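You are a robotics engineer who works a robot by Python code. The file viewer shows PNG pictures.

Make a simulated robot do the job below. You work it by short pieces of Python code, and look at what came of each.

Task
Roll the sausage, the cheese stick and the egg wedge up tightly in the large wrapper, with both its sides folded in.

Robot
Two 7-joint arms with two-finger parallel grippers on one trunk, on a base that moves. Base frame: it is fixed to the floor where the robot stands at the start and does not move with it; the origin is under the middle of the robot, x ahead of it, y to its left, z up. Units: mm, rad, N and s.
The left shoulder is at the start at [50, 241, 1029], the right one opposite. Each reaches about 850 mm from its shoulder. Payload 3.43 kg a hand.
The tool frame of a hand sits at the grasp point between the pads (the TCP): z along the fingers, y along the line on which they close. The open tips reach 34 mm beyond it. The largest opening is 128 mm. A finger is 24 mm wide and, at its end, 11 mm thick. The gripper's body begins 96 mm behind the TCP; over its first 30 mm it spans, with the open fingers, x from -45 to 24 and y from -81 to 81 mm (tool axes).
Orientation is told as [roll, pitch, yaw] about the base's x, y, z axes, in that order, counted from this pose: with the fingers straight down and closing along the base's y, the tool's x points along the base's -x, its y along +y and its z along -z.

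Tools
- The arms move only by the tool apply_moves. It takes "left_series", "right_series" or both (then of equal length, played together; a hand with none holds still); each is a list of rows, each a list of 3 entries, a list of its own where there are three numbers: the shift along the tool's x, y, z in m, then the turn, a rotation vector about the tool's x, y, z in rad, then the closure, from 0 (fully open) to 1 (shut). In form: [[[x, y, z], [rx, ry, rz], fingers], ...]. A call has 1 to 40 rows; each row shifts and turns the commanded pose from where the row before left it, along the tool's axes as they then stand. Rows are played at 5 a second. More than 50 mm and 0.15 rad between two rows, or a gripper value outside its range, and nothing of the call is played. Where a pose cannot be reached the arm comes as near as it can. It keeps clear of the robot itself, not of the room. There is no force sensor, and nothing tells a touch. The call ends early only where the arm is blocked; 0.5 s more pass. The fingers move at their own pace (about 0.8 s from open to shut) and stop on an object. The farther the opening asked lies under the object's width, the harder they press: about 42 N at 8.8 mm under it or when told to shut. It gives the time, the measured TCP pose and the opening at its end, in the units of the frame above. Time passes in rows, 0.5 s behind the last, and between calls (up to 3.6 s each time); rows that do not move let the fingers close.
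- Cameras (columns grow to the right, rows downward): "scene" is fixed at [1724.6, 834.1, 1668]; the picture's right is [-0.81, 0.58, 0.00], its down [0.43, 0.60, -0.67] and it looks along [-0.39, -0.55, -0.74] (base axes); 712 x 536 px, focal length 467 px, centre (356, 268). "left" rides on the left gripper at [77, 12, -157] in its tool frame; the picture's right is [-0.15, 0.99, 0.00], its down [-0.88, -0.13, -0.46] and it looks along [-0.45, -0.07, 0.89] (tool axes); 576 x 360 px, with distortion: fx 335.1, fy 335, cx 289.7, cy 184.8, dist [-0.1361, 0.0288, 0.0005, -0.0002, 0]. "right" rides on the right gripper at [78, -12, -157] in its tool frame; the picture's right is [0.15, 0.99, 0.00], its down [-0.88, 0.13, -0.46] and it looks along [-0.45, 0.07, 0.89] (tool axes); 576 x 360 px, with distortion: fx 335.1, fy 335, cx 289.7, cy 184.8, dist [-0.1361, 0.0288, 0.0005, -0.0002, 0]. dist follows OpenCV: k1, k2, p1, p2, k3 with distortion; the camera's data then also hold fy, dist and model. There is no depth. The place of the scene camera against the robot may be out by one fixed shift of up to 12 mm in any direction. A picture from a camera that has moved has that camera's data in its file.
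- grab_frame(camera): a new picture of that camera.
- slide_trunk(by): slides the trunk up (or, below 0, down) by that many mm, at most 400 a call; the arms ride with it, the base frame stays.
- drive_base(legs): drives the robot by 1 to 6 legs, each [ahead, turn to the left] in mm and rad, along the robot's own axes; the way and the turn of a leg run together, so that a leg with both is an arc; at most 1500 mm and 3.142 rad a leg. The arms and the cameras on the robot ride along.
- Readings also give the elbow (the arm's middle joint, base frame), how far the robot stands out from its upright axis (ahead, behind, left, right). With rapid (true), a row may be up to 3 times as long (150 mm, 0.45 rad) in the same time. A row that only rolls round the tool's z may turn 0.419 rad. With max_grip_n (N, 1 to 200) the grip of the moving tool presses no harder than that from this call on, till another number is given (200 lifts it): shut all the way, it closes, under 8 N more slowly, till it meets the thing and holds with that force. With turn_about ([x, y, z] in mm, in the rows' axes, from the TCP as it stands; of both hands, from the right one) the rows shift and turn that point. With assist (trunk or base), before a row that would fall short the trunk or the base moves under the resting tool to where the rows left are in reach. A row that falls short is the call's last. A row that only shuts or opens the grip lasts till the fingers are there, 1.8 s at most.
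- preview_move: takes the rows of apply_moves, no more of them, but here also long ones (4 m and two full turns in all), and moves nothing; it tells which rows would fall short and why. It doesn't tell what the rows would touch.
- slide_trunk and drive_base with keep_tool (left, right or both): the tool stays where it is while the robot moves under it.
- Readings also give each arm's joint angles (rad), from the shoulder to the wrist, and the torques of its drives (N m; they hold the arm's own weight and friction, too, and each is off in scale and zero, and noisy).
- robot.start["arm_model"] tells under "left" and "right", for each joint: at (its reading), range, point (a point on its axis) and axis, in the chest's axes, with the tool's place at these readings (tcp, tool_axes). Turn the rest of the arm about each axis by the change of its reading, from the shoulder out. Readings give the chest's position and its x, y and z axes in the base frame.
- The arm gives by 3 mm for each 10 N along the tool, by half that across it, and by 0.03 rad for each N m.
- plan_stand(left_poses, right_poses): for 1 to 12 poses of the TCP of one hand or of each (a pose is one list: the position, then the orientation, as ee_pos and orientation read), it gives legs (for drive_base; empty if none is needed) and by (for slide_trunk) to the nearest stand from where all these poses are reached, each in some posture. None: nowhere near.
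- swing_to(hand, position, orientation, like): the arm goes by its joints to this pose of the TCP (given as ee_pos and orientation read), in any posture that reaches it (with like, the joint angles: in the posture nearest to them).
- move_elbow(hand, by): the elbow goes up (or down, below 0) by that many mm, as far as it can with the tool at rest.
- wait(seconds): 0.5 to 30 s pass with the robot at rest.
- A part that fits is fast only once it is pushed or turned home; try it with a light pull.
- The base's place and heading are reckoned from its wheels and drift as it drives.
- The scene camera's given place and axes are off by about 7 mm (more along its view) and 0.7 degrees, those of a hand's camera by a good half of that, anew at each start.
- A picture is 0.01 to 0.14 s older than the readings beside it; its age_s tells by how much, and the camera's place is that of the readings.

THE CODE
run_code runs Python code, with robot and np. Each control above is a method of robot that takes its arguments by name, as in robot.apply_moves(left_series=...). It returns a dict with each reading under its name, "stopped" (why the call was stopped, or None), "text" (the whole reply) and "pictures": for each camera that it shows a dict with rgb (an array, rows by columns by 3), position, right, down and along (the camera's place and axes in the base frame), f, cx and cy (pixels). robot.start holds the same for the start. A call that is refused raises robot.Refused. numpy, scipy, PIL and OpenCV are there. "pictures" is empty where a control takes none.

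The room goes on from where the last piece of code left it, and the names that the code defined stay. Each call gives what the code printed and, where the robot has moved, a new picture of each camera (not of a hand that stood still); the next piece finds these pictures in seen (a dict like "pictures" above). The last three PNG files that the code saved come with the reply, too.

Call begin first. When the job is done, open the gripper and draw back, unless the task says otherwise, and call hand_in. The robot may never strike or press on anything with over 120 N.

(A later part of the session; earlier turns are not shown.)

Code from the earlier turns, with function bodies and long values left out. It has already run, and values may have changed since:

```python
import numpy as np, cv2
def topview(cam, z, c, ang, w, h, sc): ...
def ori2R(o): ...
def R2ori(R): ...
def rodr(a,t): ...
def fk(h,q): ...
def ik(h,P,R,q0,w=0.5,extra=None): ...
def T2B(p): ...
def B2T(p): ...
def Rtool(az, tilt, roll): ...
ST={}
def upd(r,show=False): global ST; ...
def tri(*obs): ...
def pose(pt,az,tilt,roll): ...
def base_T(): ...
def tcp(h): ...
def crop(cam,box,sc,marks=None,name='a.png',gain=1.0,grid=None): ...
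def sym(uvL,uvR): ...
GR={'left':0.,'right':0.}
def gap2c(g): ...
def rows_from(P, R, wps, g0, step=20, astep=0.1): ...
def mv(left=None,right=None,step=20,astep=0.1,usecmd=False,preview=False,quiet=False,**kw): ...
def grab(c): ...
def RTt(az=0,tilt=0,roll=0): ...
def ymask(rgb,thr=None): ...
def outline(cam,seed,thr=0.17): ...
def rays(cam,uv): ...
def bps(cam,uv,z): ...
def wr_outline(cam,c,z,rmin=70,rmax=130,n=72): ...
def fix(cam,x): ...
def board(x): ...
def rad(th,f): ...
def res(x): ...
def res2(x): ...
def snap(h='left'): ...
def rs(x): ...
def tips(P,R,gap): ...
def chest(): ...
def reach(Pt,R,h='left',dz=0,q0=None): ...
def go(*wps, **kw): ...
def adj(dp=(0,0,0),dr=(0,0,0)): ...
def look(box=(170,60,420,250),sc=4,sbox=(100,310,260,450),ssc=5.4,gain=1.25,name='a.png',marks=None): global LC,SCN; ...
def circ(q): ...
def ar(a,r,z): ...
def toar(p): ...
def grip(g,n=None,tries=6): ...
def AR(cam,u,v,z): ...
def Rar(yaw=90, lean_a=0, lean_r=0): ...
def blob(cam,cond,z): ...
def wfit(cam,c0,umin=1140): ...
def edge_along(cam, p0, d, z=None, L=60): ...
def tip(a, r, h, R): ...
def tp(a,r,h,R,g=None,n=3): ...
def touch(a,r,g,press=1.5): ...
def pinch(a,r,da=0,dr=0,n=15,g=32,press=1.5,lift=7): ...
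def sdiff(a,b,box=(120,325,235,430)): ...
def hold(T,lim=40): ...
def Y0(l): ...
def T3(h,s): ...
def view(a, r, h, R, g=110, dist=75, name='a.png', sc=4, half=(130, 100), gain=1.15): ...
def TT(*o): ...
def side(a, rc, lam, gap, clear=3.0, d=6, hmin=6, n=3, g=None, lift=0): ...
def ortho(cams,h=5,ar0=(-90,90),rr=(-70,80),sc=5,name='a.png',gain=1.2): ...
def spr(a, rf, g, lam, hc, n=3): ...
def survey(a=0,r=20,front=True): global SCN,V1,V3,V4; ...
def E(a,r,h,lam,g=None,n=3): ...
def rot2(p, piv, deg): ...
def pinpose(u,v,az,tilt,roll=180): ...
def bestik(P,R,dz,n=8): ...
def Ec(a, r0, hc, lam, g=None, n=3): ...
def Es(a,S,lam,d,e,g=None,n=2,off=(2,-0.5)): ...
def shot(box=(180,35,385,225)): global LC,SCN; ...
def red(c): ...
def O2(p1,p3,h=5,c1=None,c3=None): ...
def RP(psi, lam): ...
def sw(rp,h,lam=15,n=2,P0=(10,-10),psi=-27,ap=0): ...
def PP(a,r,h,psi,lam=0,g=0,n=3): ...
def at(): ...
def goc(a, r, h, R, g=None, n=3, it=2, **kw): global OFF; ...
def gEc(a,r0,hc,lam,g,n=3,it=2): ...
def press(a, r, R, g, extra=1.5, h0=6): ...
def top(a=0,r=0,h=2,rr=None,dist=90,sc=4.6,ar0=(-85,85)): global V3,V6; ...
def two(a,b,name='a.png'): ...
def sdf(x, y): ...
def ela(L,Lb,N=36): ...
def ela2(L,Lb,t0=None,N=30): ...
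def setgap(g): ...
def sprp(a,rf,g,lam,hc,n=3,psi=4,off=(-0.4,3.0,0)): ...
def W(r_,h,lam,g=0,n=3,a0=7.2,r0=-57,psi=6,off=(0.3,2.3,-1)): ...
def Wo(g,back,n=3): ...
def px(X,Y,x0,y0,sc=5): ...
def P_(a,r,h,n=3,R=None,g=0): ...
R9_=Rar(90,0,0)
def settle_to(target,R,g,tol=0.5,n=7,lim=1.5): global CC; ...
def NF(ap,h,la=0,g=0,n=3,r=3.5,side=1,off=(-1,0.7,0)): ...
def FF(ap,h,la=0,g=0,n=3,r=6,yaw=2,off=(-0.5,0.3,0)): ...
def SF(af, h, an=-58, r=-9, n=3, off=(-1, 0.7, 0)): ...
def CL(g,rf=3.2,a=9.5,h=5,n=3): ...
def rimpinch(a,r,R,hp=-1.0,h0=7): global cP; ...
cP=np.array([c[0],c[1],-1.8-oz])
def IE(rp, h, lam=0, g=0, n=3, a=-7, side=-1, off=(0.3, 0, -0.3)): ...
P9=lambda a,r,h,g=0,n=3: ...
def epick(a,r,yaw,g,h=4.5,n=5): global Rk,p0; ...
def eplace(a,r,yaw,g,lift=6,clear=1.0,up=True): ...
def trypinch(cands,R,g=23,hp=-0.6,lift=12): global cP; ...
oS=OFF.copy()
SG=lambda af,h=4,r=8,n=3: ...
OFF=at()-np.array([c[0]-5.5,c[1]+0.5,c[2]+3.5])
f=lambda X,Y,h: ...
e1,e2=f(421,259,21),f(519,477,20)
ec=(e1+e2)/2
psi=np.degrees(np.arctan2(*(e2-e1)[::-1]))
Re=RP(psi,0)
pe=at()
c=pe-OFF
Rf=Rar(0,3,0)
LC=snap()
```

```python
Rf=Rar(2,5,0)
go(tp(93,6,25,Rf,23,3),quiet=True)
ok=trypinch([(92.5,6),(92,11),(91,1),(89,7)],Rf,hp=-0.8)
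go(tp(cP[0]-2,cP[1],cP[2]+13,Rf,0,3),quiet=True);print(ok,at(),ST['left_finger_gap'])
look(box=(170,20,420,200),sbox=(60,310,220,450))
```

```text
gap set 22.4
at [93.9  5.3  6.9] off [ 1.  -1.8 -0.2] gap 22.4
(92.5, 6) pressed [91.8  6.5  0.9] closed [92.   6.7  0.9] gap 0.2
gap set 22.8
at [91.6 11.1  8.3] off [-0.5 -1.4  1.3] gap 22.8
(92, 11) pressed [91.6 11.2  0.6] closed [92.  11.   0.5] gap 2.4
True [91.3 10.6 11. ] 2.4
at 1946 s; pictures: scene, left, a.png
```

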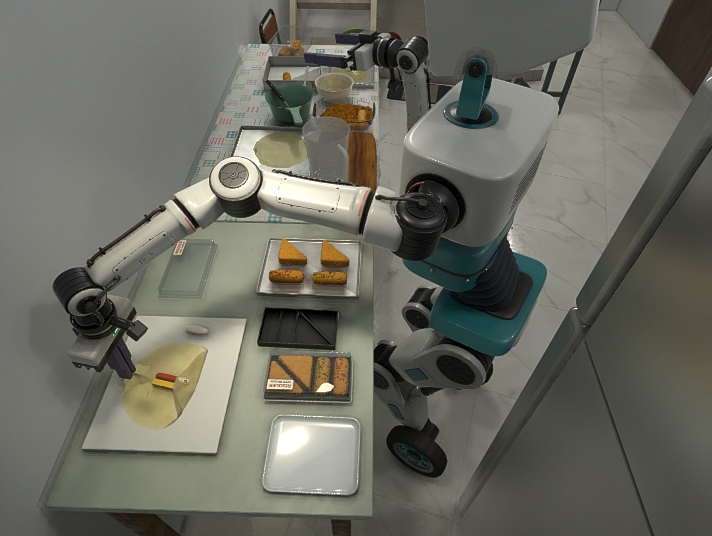

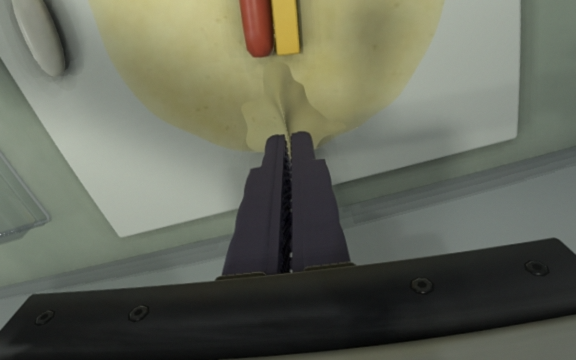

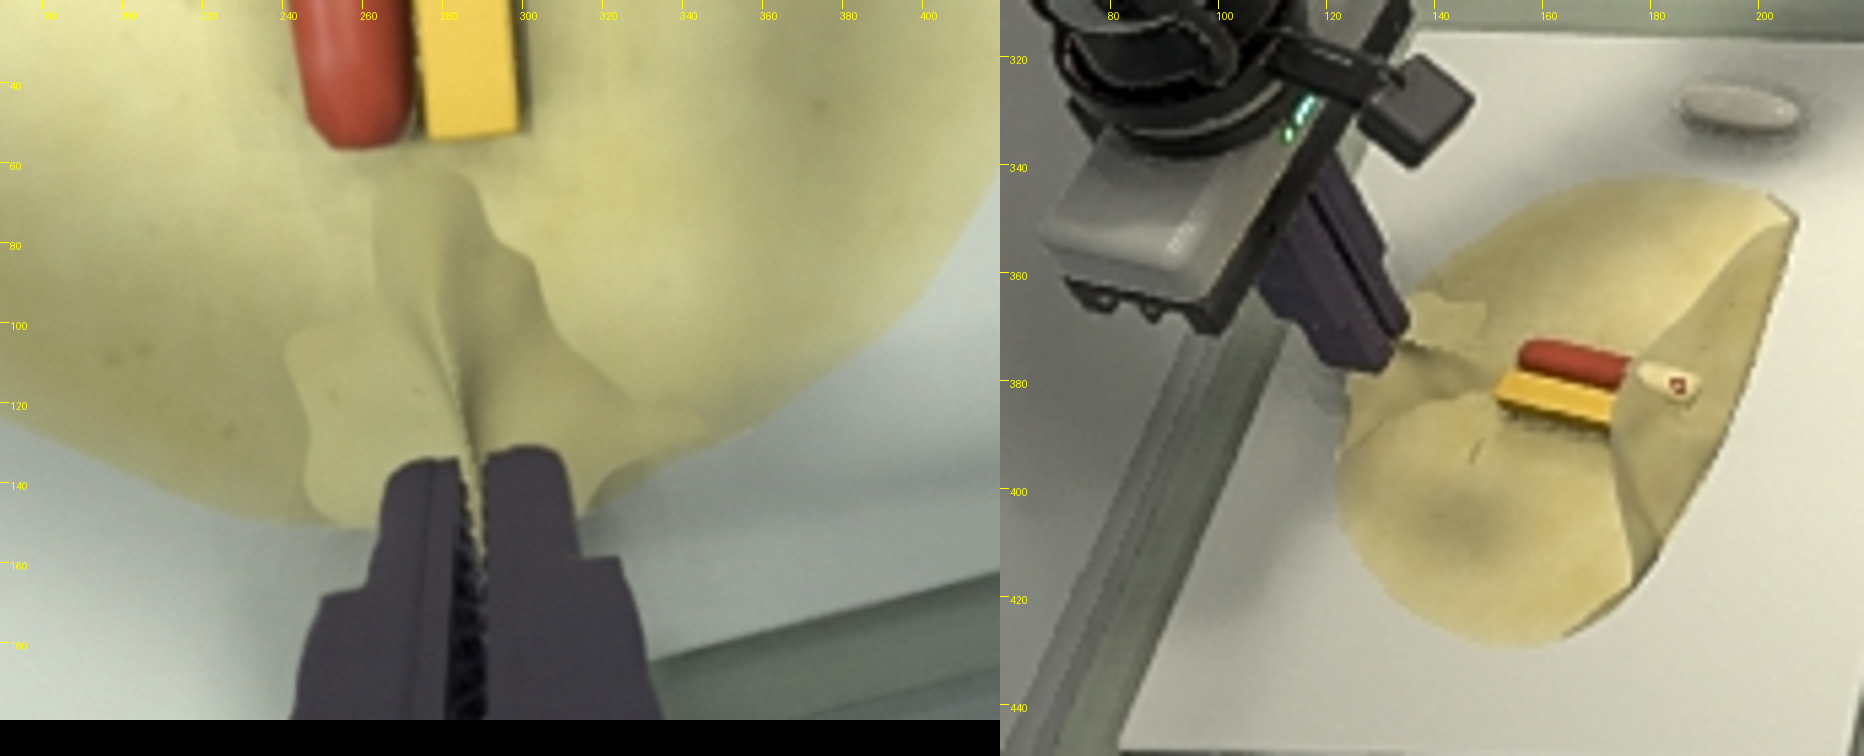

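```python
oF=(0,-0.8,-0.5)
go(FF(77,20,6,r=10.5,off=oF),FF(67,30,8,r=10,off=oF),FF(55,38,12,r=9.5,off=oF),FF(42,43,20,r=9,off=oF),FF(30,43,30,r=9,off=oF),quiet=True);print(at(),ST['left_finger_gap'])
look(box=(130,10,450,200),sc=3.2,name='b.png')
go(FF(21,41,42,r=9,off=oF),FF(13,38,52,r=9,off=oF),quiet=True);print(at(),ST['left_finger_gap'],ST['left_elbow'])
look(box=(130,10,450,200),sc=3.2)
```

```text
[36.2  8.1 47. ] 2.4
[18.8  8.7 45.8] 2.4 [1510.6, 209.0, 1217.3]
at 1951 s; pictures: scene, left, b.png, a.png
```

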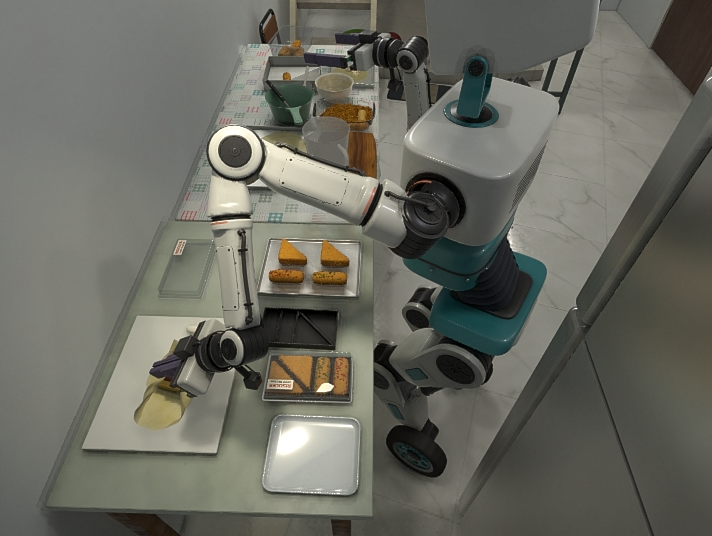

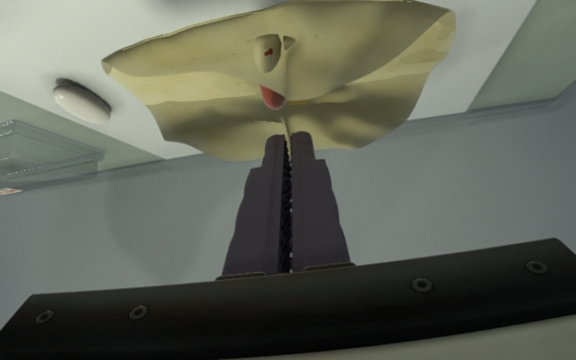

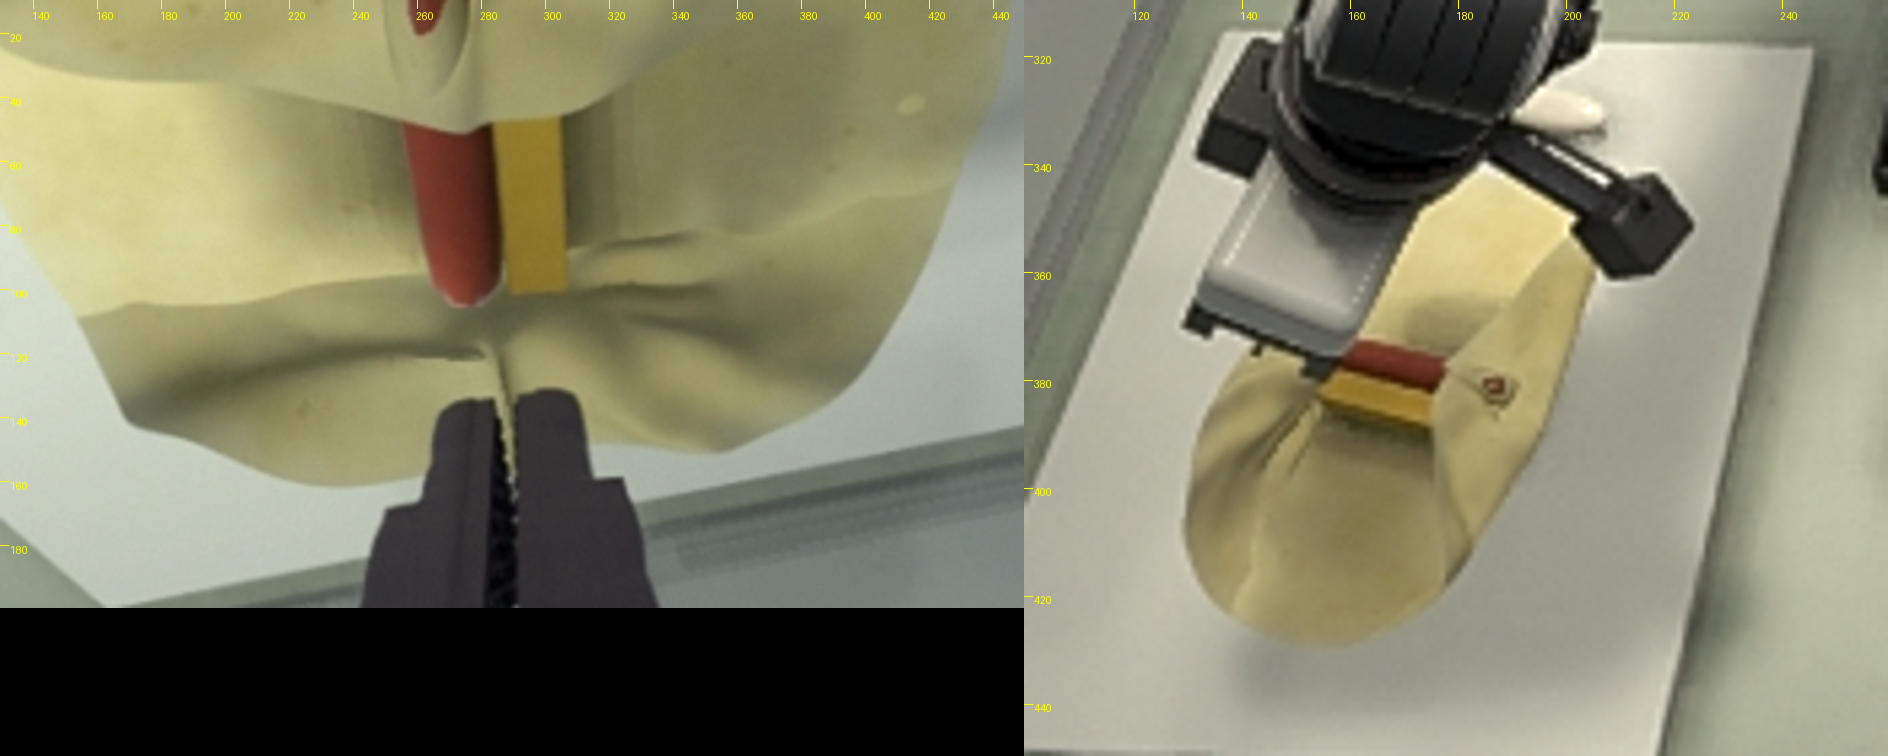

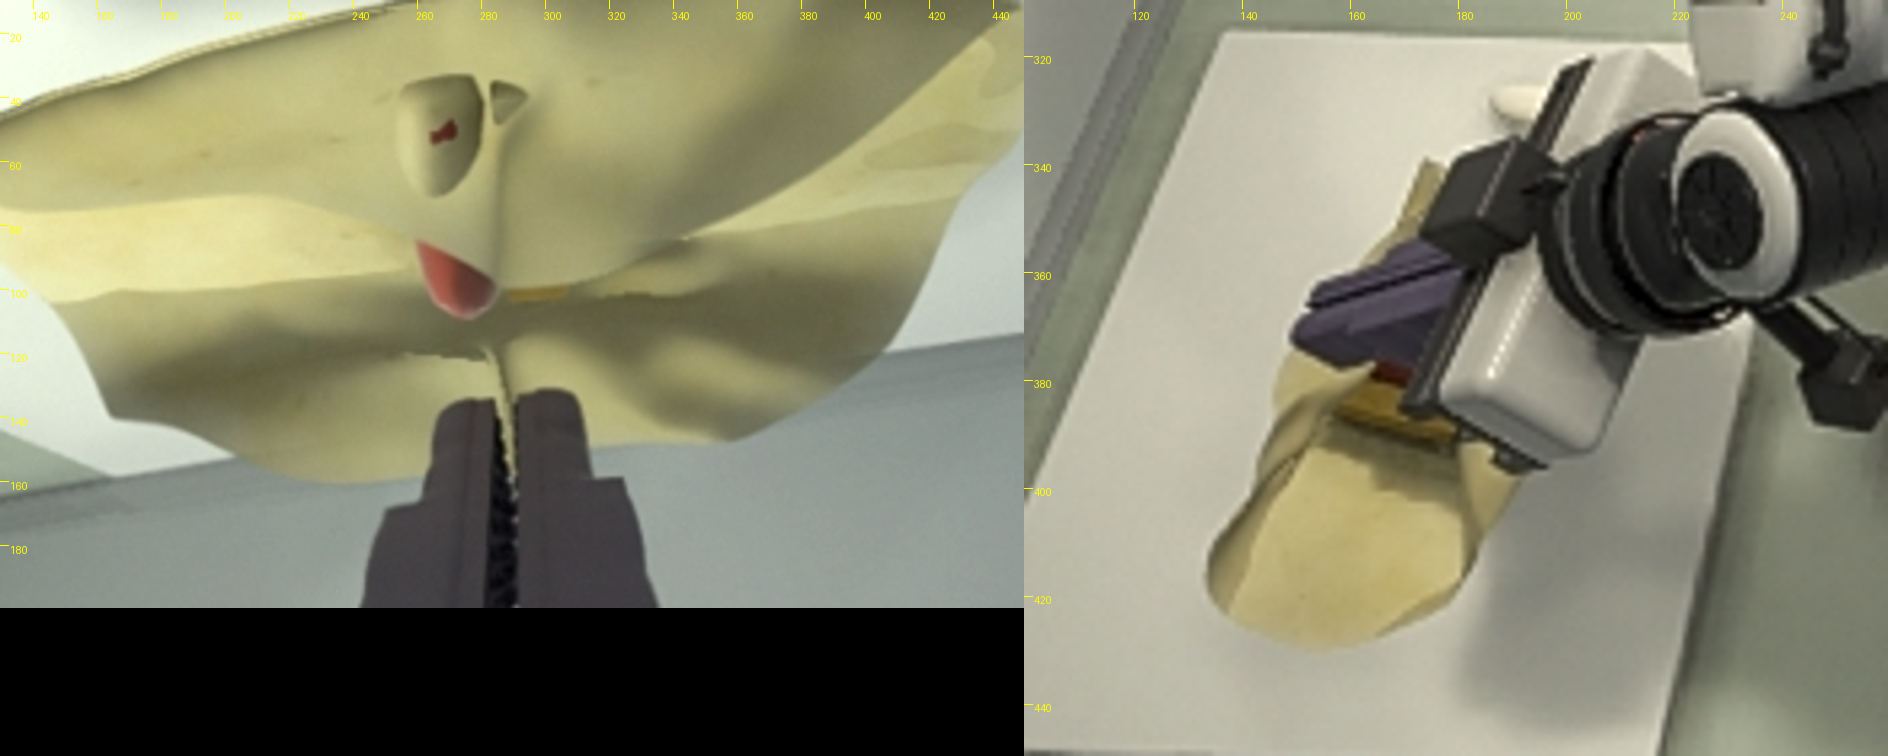

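```python
go(FF(7,34,54,r=9,off=oF),FF(2,30,55,r=9,off=oF),quiet=True);print(at(),ST['left_finger_gap'])
look(box=(110,10,460,200),sc=3.0)
```

```text
[ 7.3 10.3 36.5] 2.4
at 1953 s; pictures: scene, left, a.png
```

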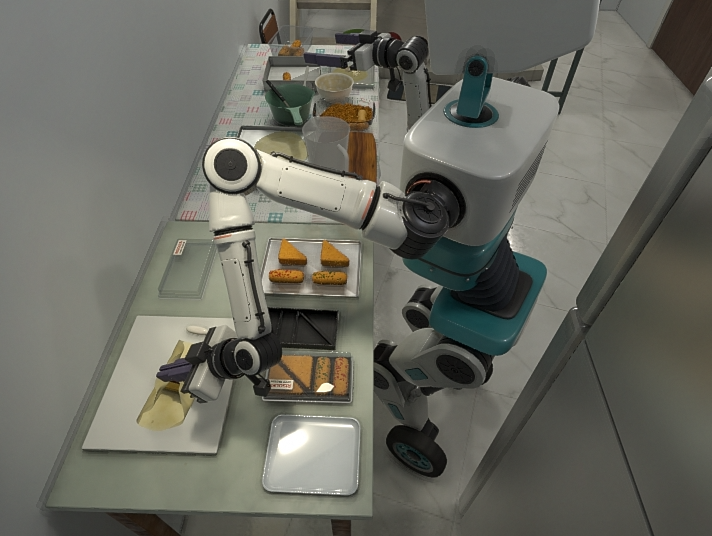

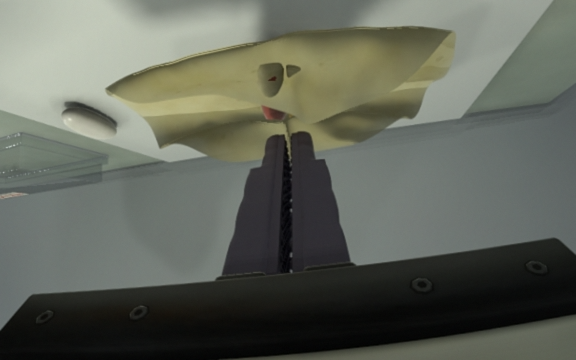

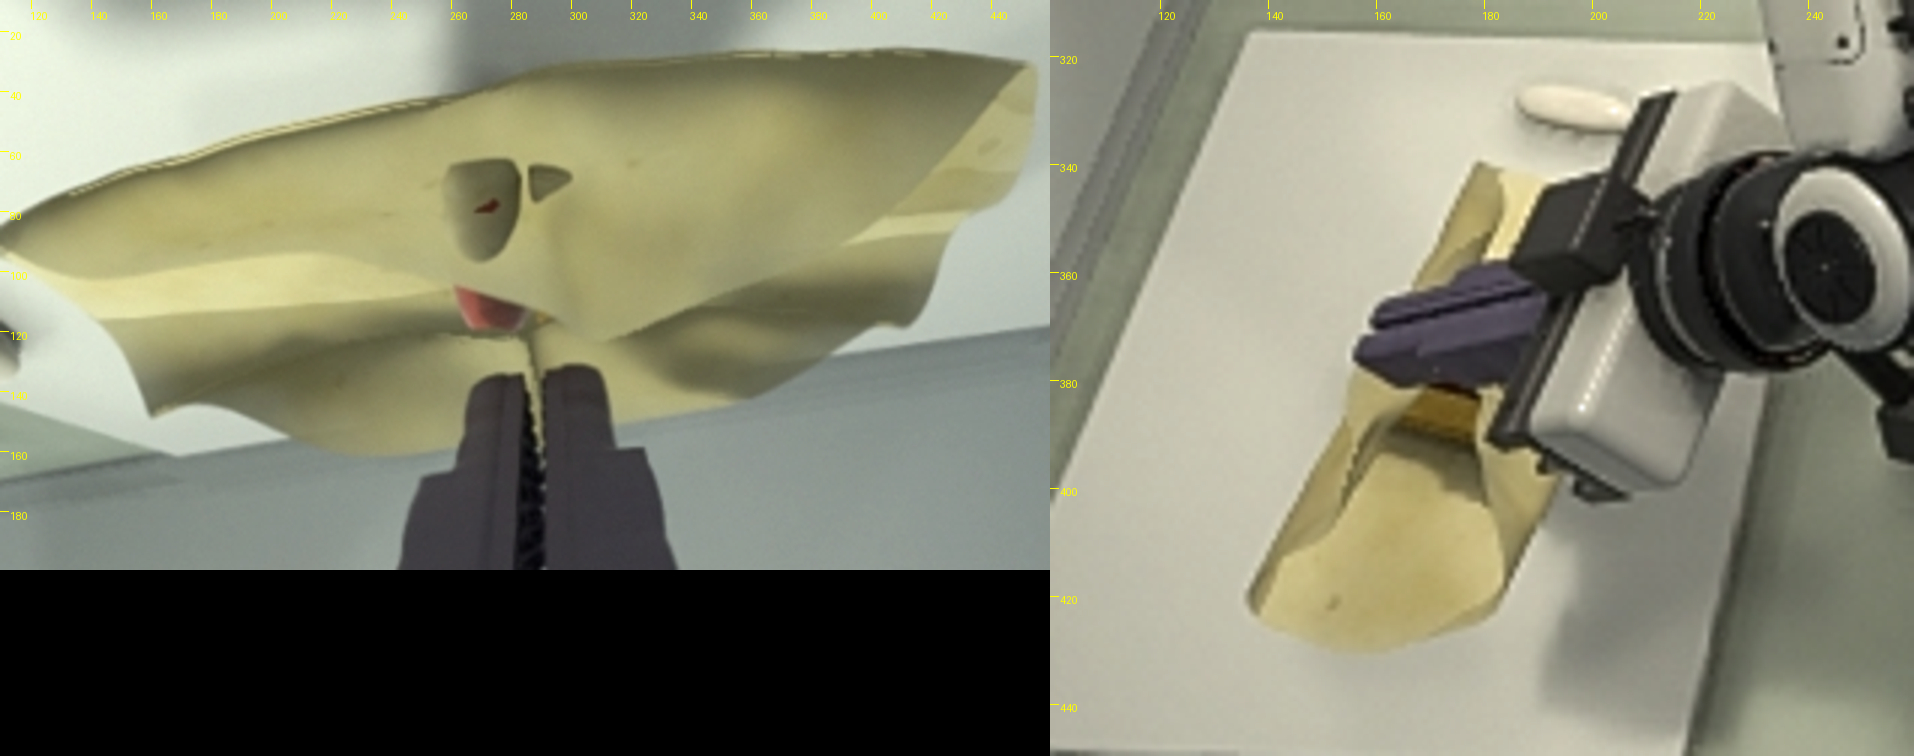

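```python
go(FF(2,30,55,r=9,g=7,off=oF),FF(0,32,55,r=9,g=15,off=oF),FF(-14,48,53,r=9,g=17,off=oF),quiet=True,max_grip_n=200);print(at(),ST['left_finger_gap'])
go(FF(-15,80,30,g=30,r=11,n=4),FF(-5,90,0,g=80,r=12,n=4),quiet=True)
go(tp(0,10,95,Rar(90,0,0),110,4),quiet=True,astep=0.14)
top(-8,6,h=8,rr=(-105,110),sc=4.4,ar0=(-95,85),dist=100)
```

```text
[-9.3  8.6 55.1] 16.7
at 1964 s; pictures: scene, left, a.png
```

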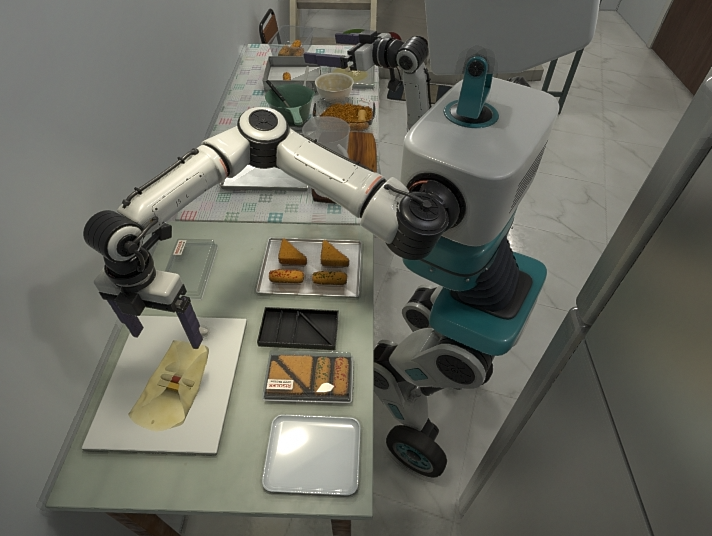

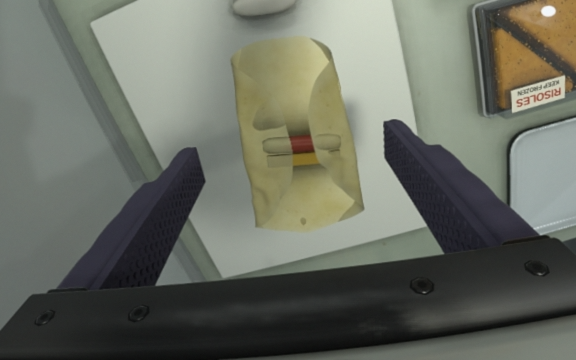

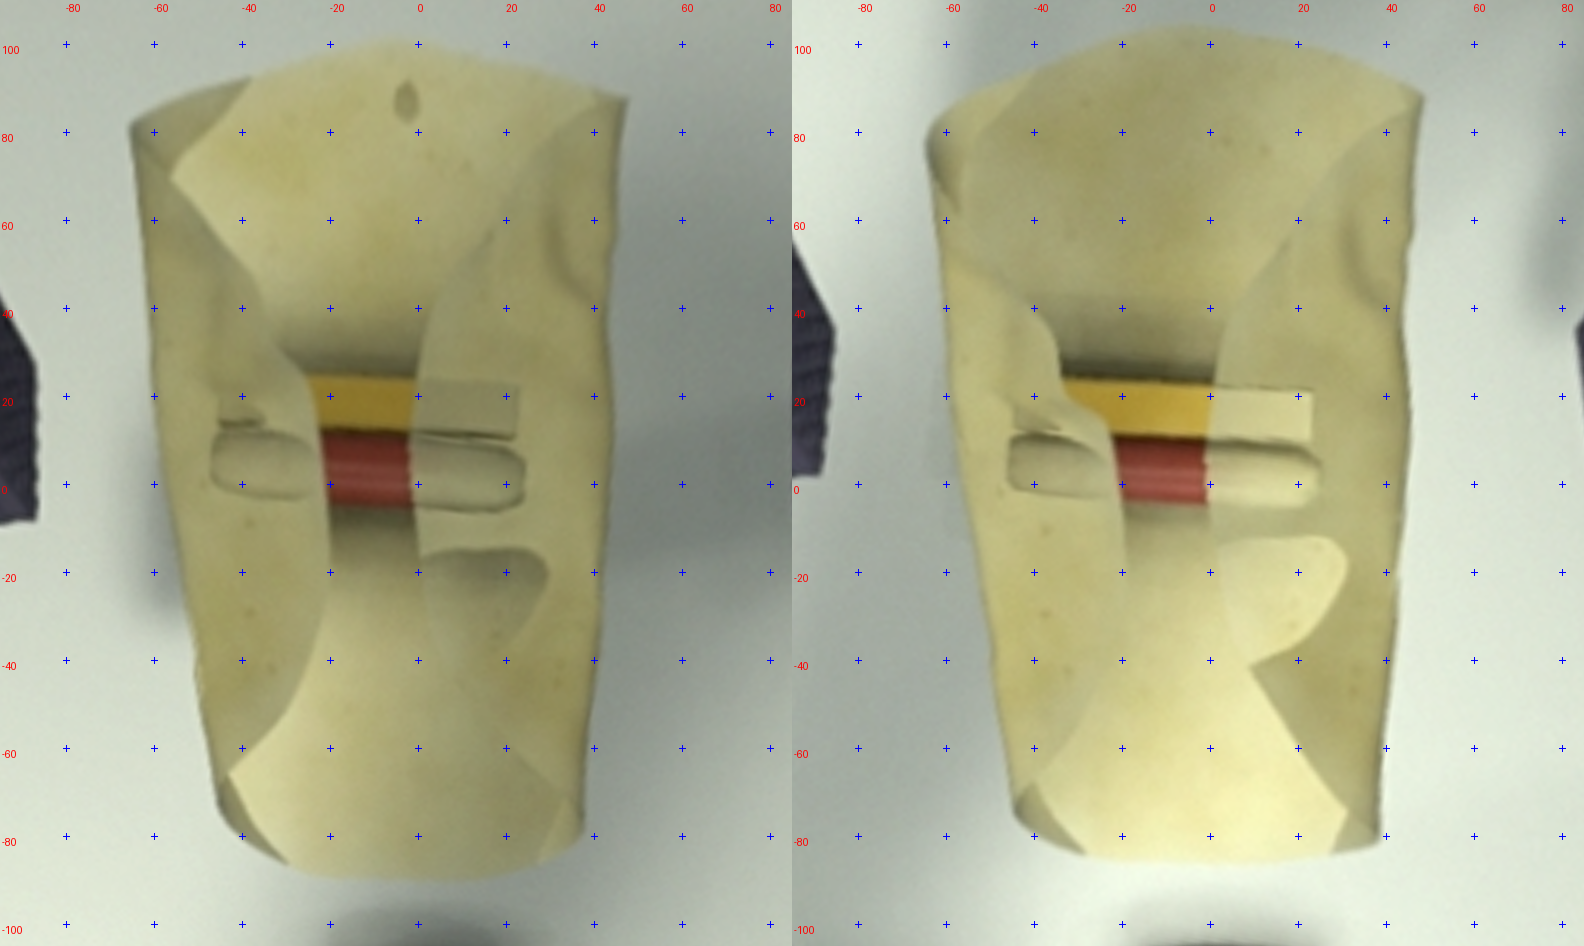

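```python
go(tp(-9,10,95,R9_,60,3),quiet=True)
go(tp(-9,10,95,Y0(0),44,3),quiet=True,astep=0.14)
setgap(38)
goc(-9,9.5,30,Y0(0),38,n=4)
goc(-9,9.5,5,Y0(0),38,n=5,it=2);oC=OFF.copy()
look(box=(170,40,420,240),sc=3.6,name='b.png')
go(CL(32,-6.5,-9,5),CL(28,-4.5,-9,5),quiet=True,max_grip_n=4);print(at(),ST['left_finger_gap'])
grip(20,3.5,tries=6);pq=at();print(pq)
c=pq-OFF
go(tp(c[0],c[1],c[2]+3,Y0(0),20,3),tp(c[0],c[1],c[2]+3,Y0(0),20,1),quiet=True);print(at(),ST['left_finger_gap'])
go(tp(c[0]+9,c[1],c[2]+3,Y0(0),20,5),quiet=True);print(at(),ST['left_finger_gap'])
look(box=(170,40,420,240),sc=3.6)
```

```text
gap set 38.6
at [-9.4  9.8 30. ] off [-0.9 -1.1  1.3] gap 38.6
at [-7.2 11.7  4.6] off [ 2.1 -0.2  0. ] gap 38.6
[-10.7   7.7   5.5] 28.3
gap 26.4
[-10.6   7.8   5.7]
[-12.8   6.8   9. ] 27.0
[-2.6  6.4  8.9] 27.0
at 1988 s; pictures: scene, left, b.png, a.png
```

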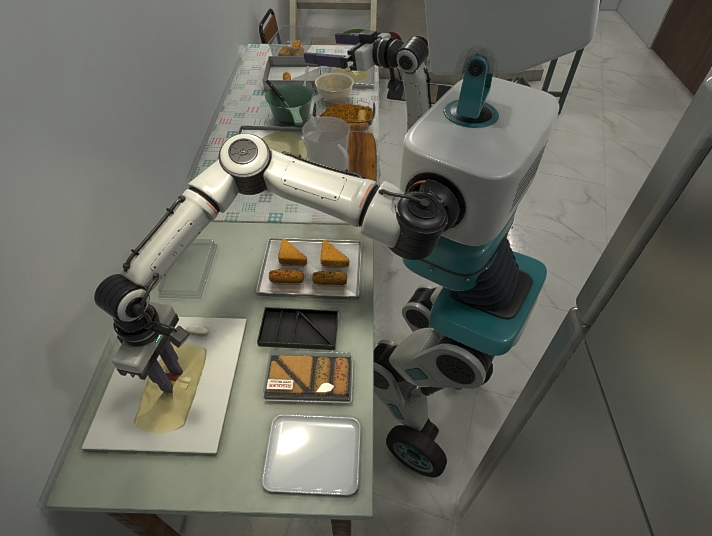

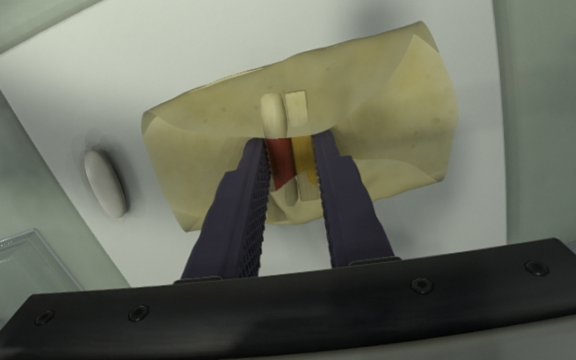

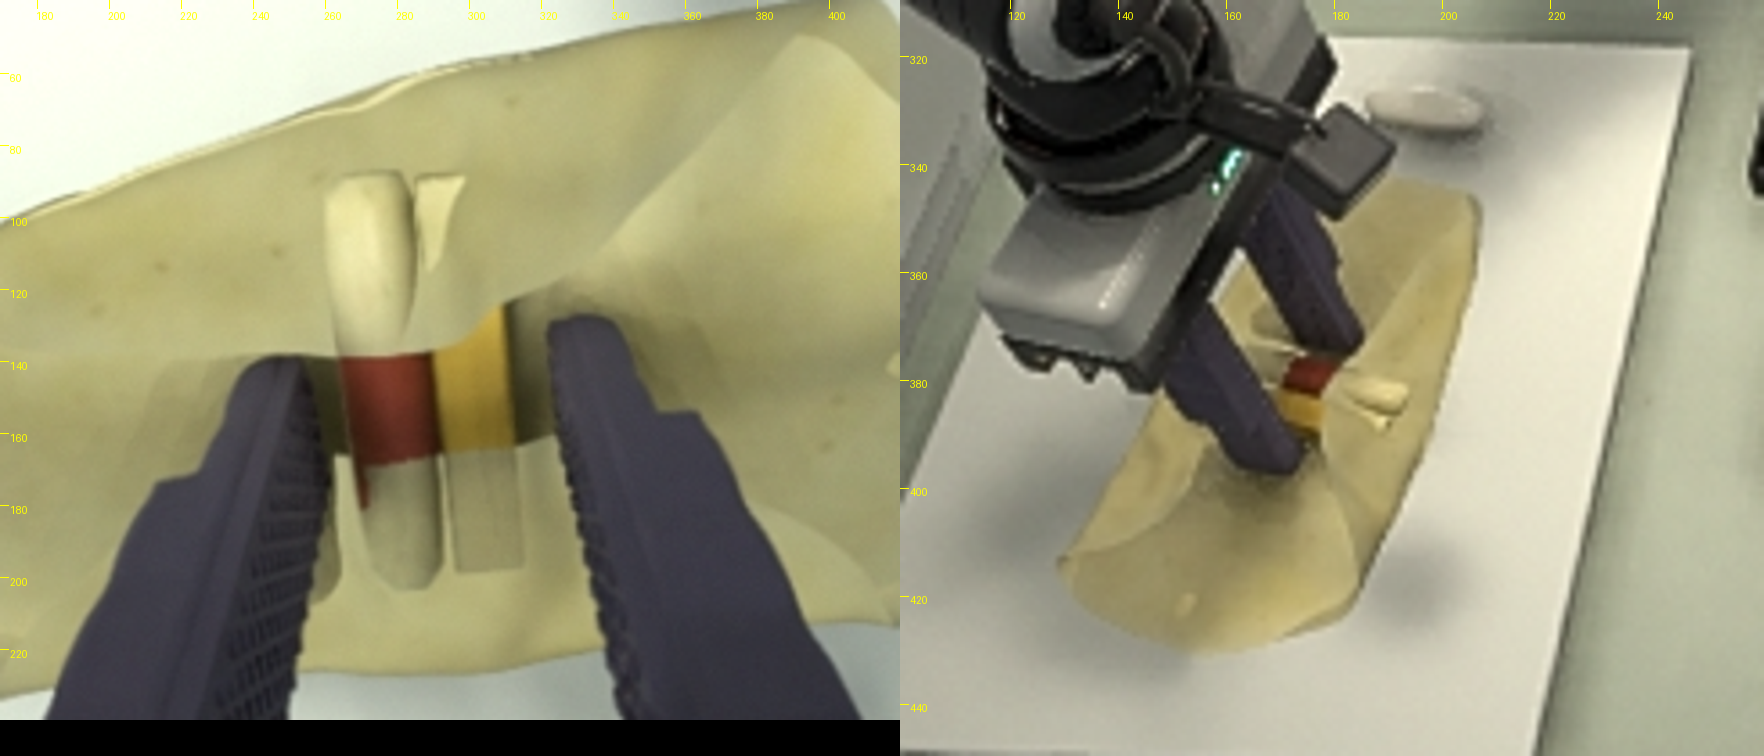

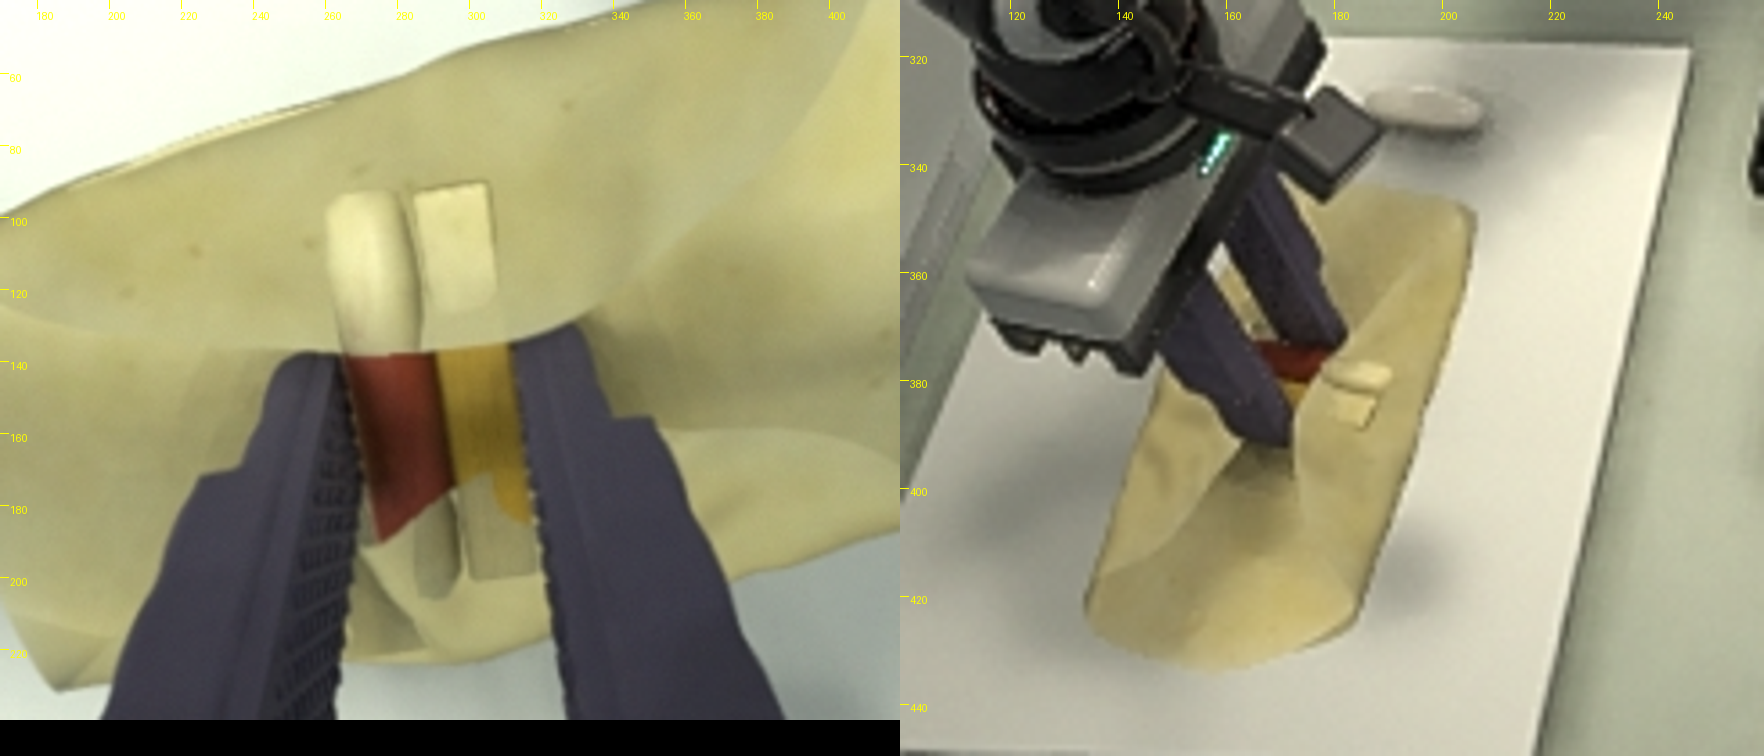

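```python
OFF=at()-np.array([c[0]+9,c[1],c[2]+3])
settle_to([-2.5,7,6.2],Y0(0),20,lim=1.0)
upd(robot.apply_moves(left_series=[[[0,0,0],[0,0,0],gap2c(g)] for g in (30,32,33,33,33)],max_grip_n=10));GR['left']=gap2c(33);print(ST['left_finger_gap'])
go(tp(CC[0],CC[1],16,Y0(0),33,3),tp(CC[0],CC[1],55,Y0(0),33,4),quiet=True)
go(tp(0,10,95,Y0(0),90,3),quiet=True,max_grip_n=200)
go(tp(0,10,95,Rar(90,0,0),110,4),quiet=True,astep=0.14)
top(-5,6,h=8,rr=(-105,112),sc=4.4,ar0=(-95,85),dist=100)
```

```text
settled [-2.8  7.5  5.1]
35.9
at 1999 s; pictures: scene, left, a.png
```

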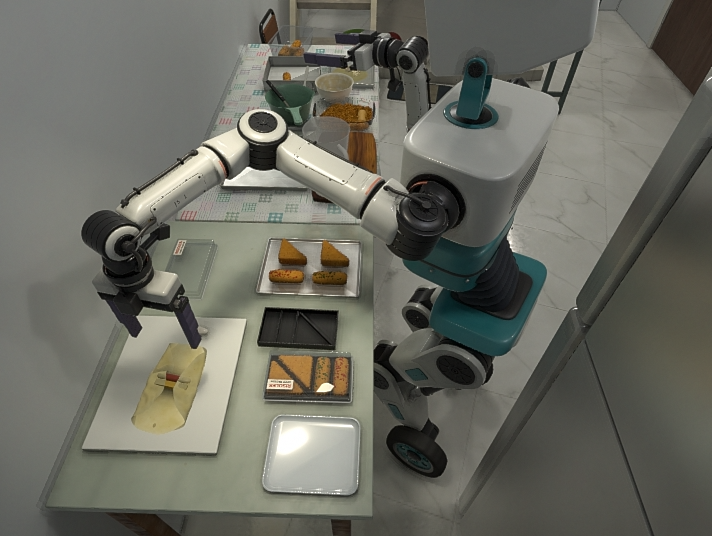

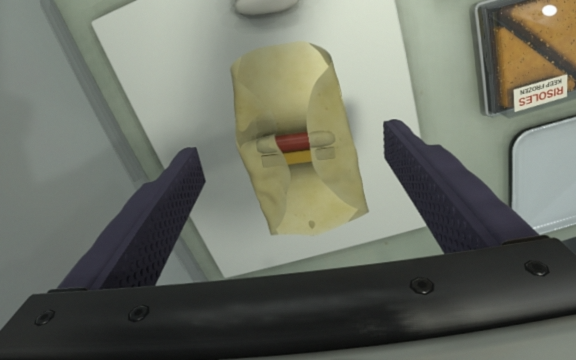

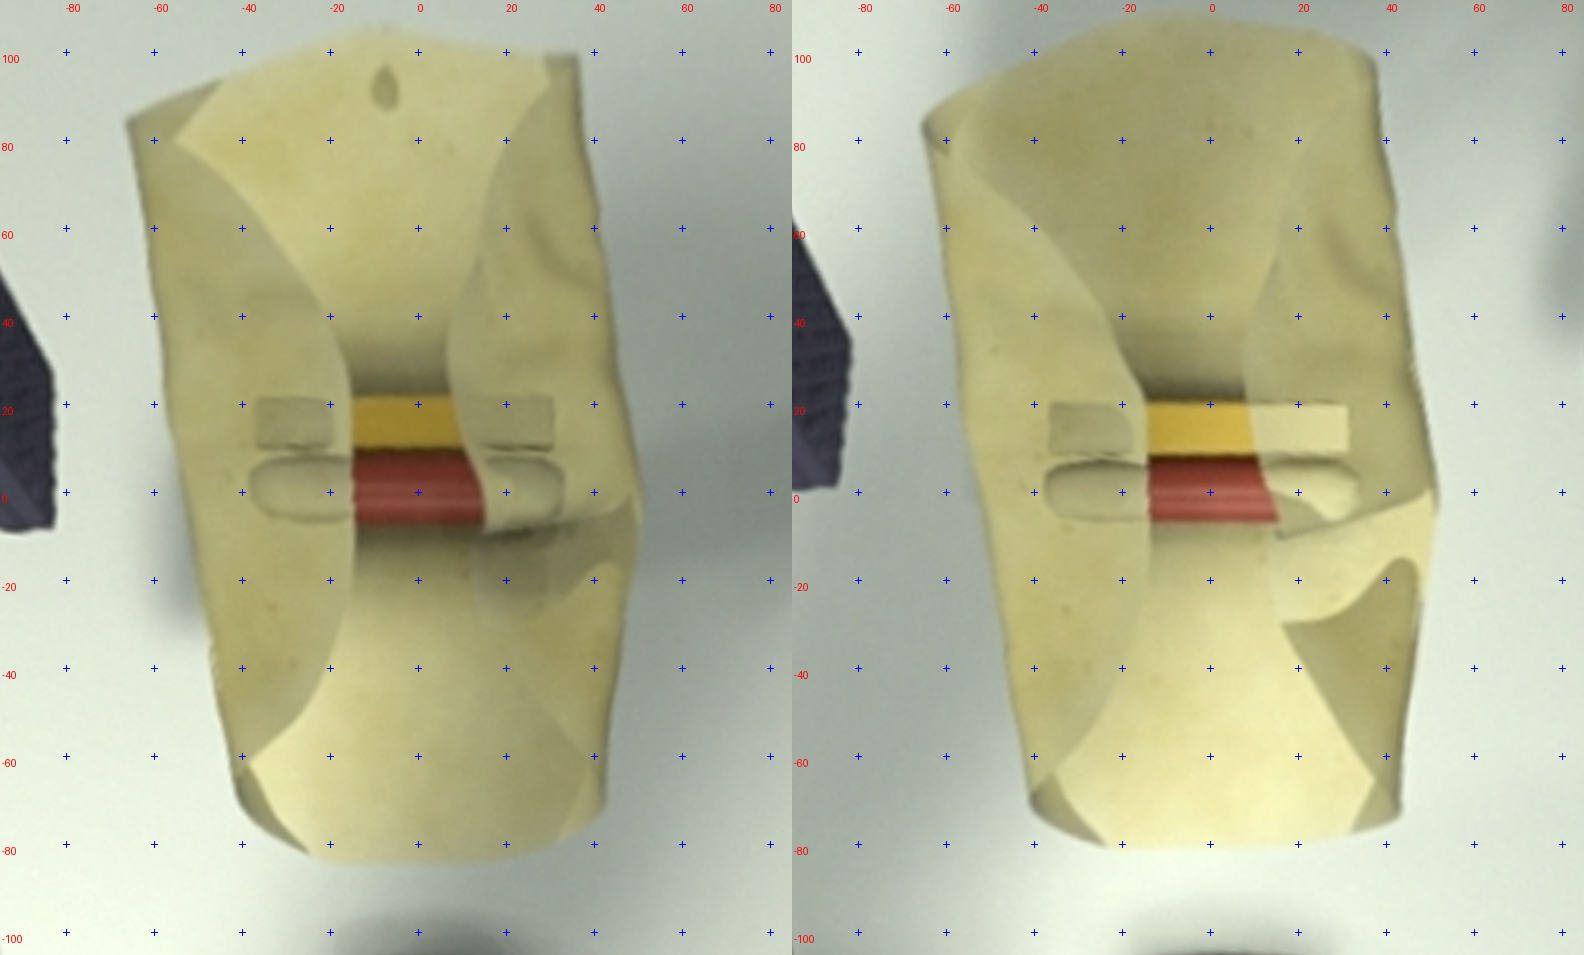

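```python
def SF2(an,af,r,h,yaw=90,n=3): return tp((af+an)/2-oS[0],r-oS[1],h-oS[2],Rar(yaw,0,0),af-an,n)
go(tp(-10,58,45,R9_,124,4),quiet=True);setgap(124)
goc(-10,58,20,R9_,124,n=3,it=1)
goc(-10,58,4.5,R9_,124,n=4,it=2);oS=OFF.copy()
go(SF2(-64,52,58,4.5),SF2(-58,52,58,4.5),SF2(-52,52,58,4.5),SF2(-52,52,58,4.5,n=1),quiet=True,max_grip_n=200);print(at(),ST['left_finger_gap'])
look(box=(140,0,450,230),sc=3.2)
```

```text
gap set 123.4
at [-11.8  57.7  19.7] off [-0.7 -1.9 -0.1] gap 123.4
at [-8.1 58.9  4. ] off [ 1.4 -1.5 -1.3] gap 123.4
[-0.6 58.1  5.5] 103.6
at 2008 s; pictures: scene, left, a.png
```

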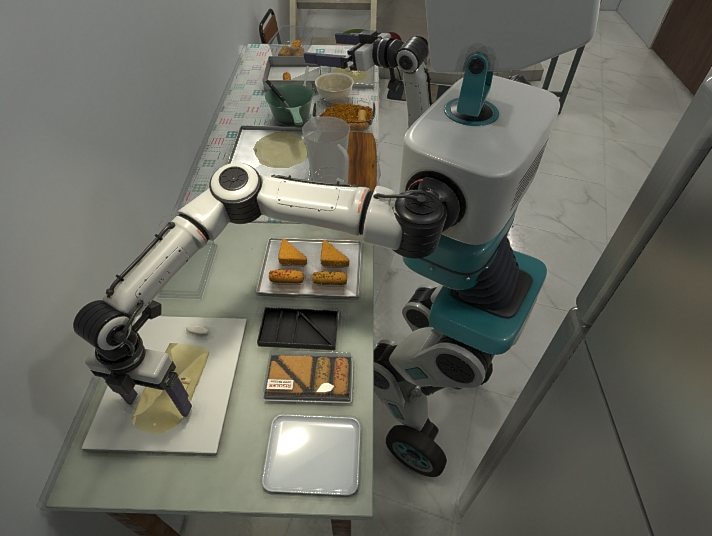

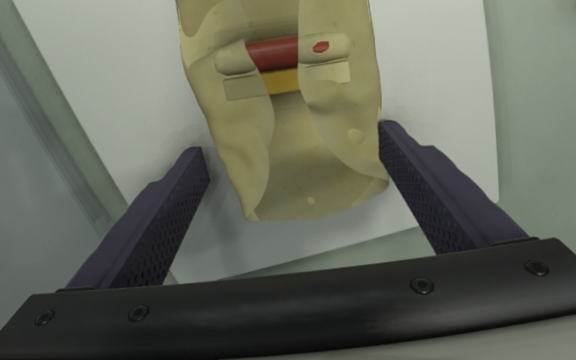

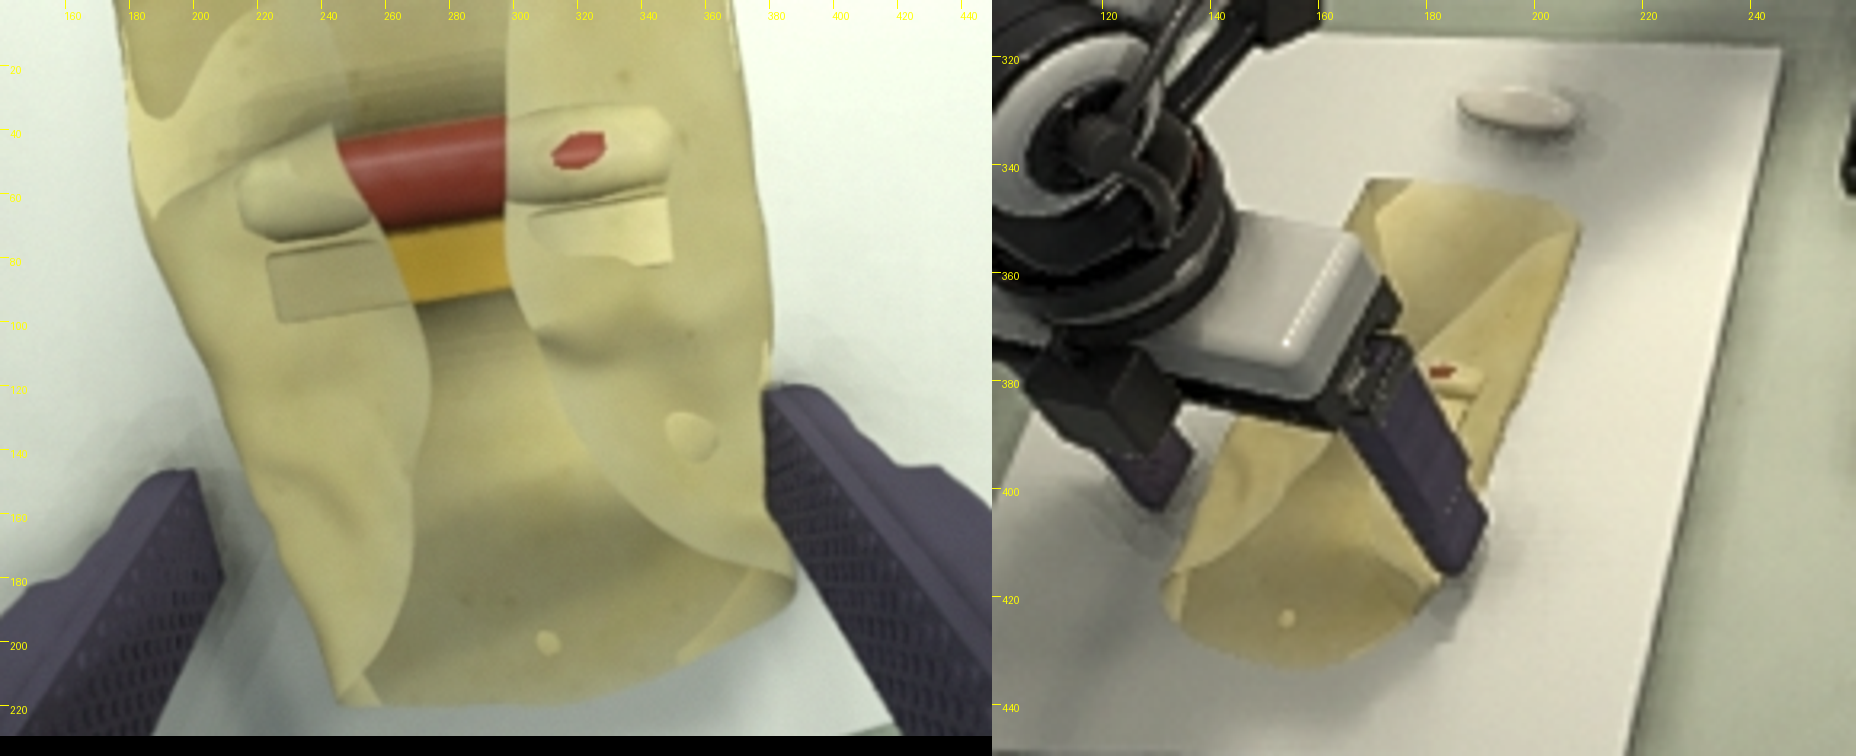

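```python
go(SF2(-49,44,58,4.2),SF2(-46,41,58,4.2),SF2(-44,39,58,4.2),SF2(-44,39,58,4.2,n=1),quiet=True,max_grip_n=200);print(at(),ST['left_finger_gap'])
look(box=(140,0,450,230),sc=3.2,name='b.png')
go(SF2(-54,49,58,4.5),SF2(-60,56,58,6),SF2(-60,56,58,45),quiet=True)
go(tp(0,10,90,R9_,120,4),quiet=True)
top(-5,6,h=8,rr=(-105,112),sc=4.4,ar0=(-95,85),dist=100)
```

```text
[-3.3 58.1  6.4] 82.9
at 2022 s; pictures: scene, left, b.png, a.png
```

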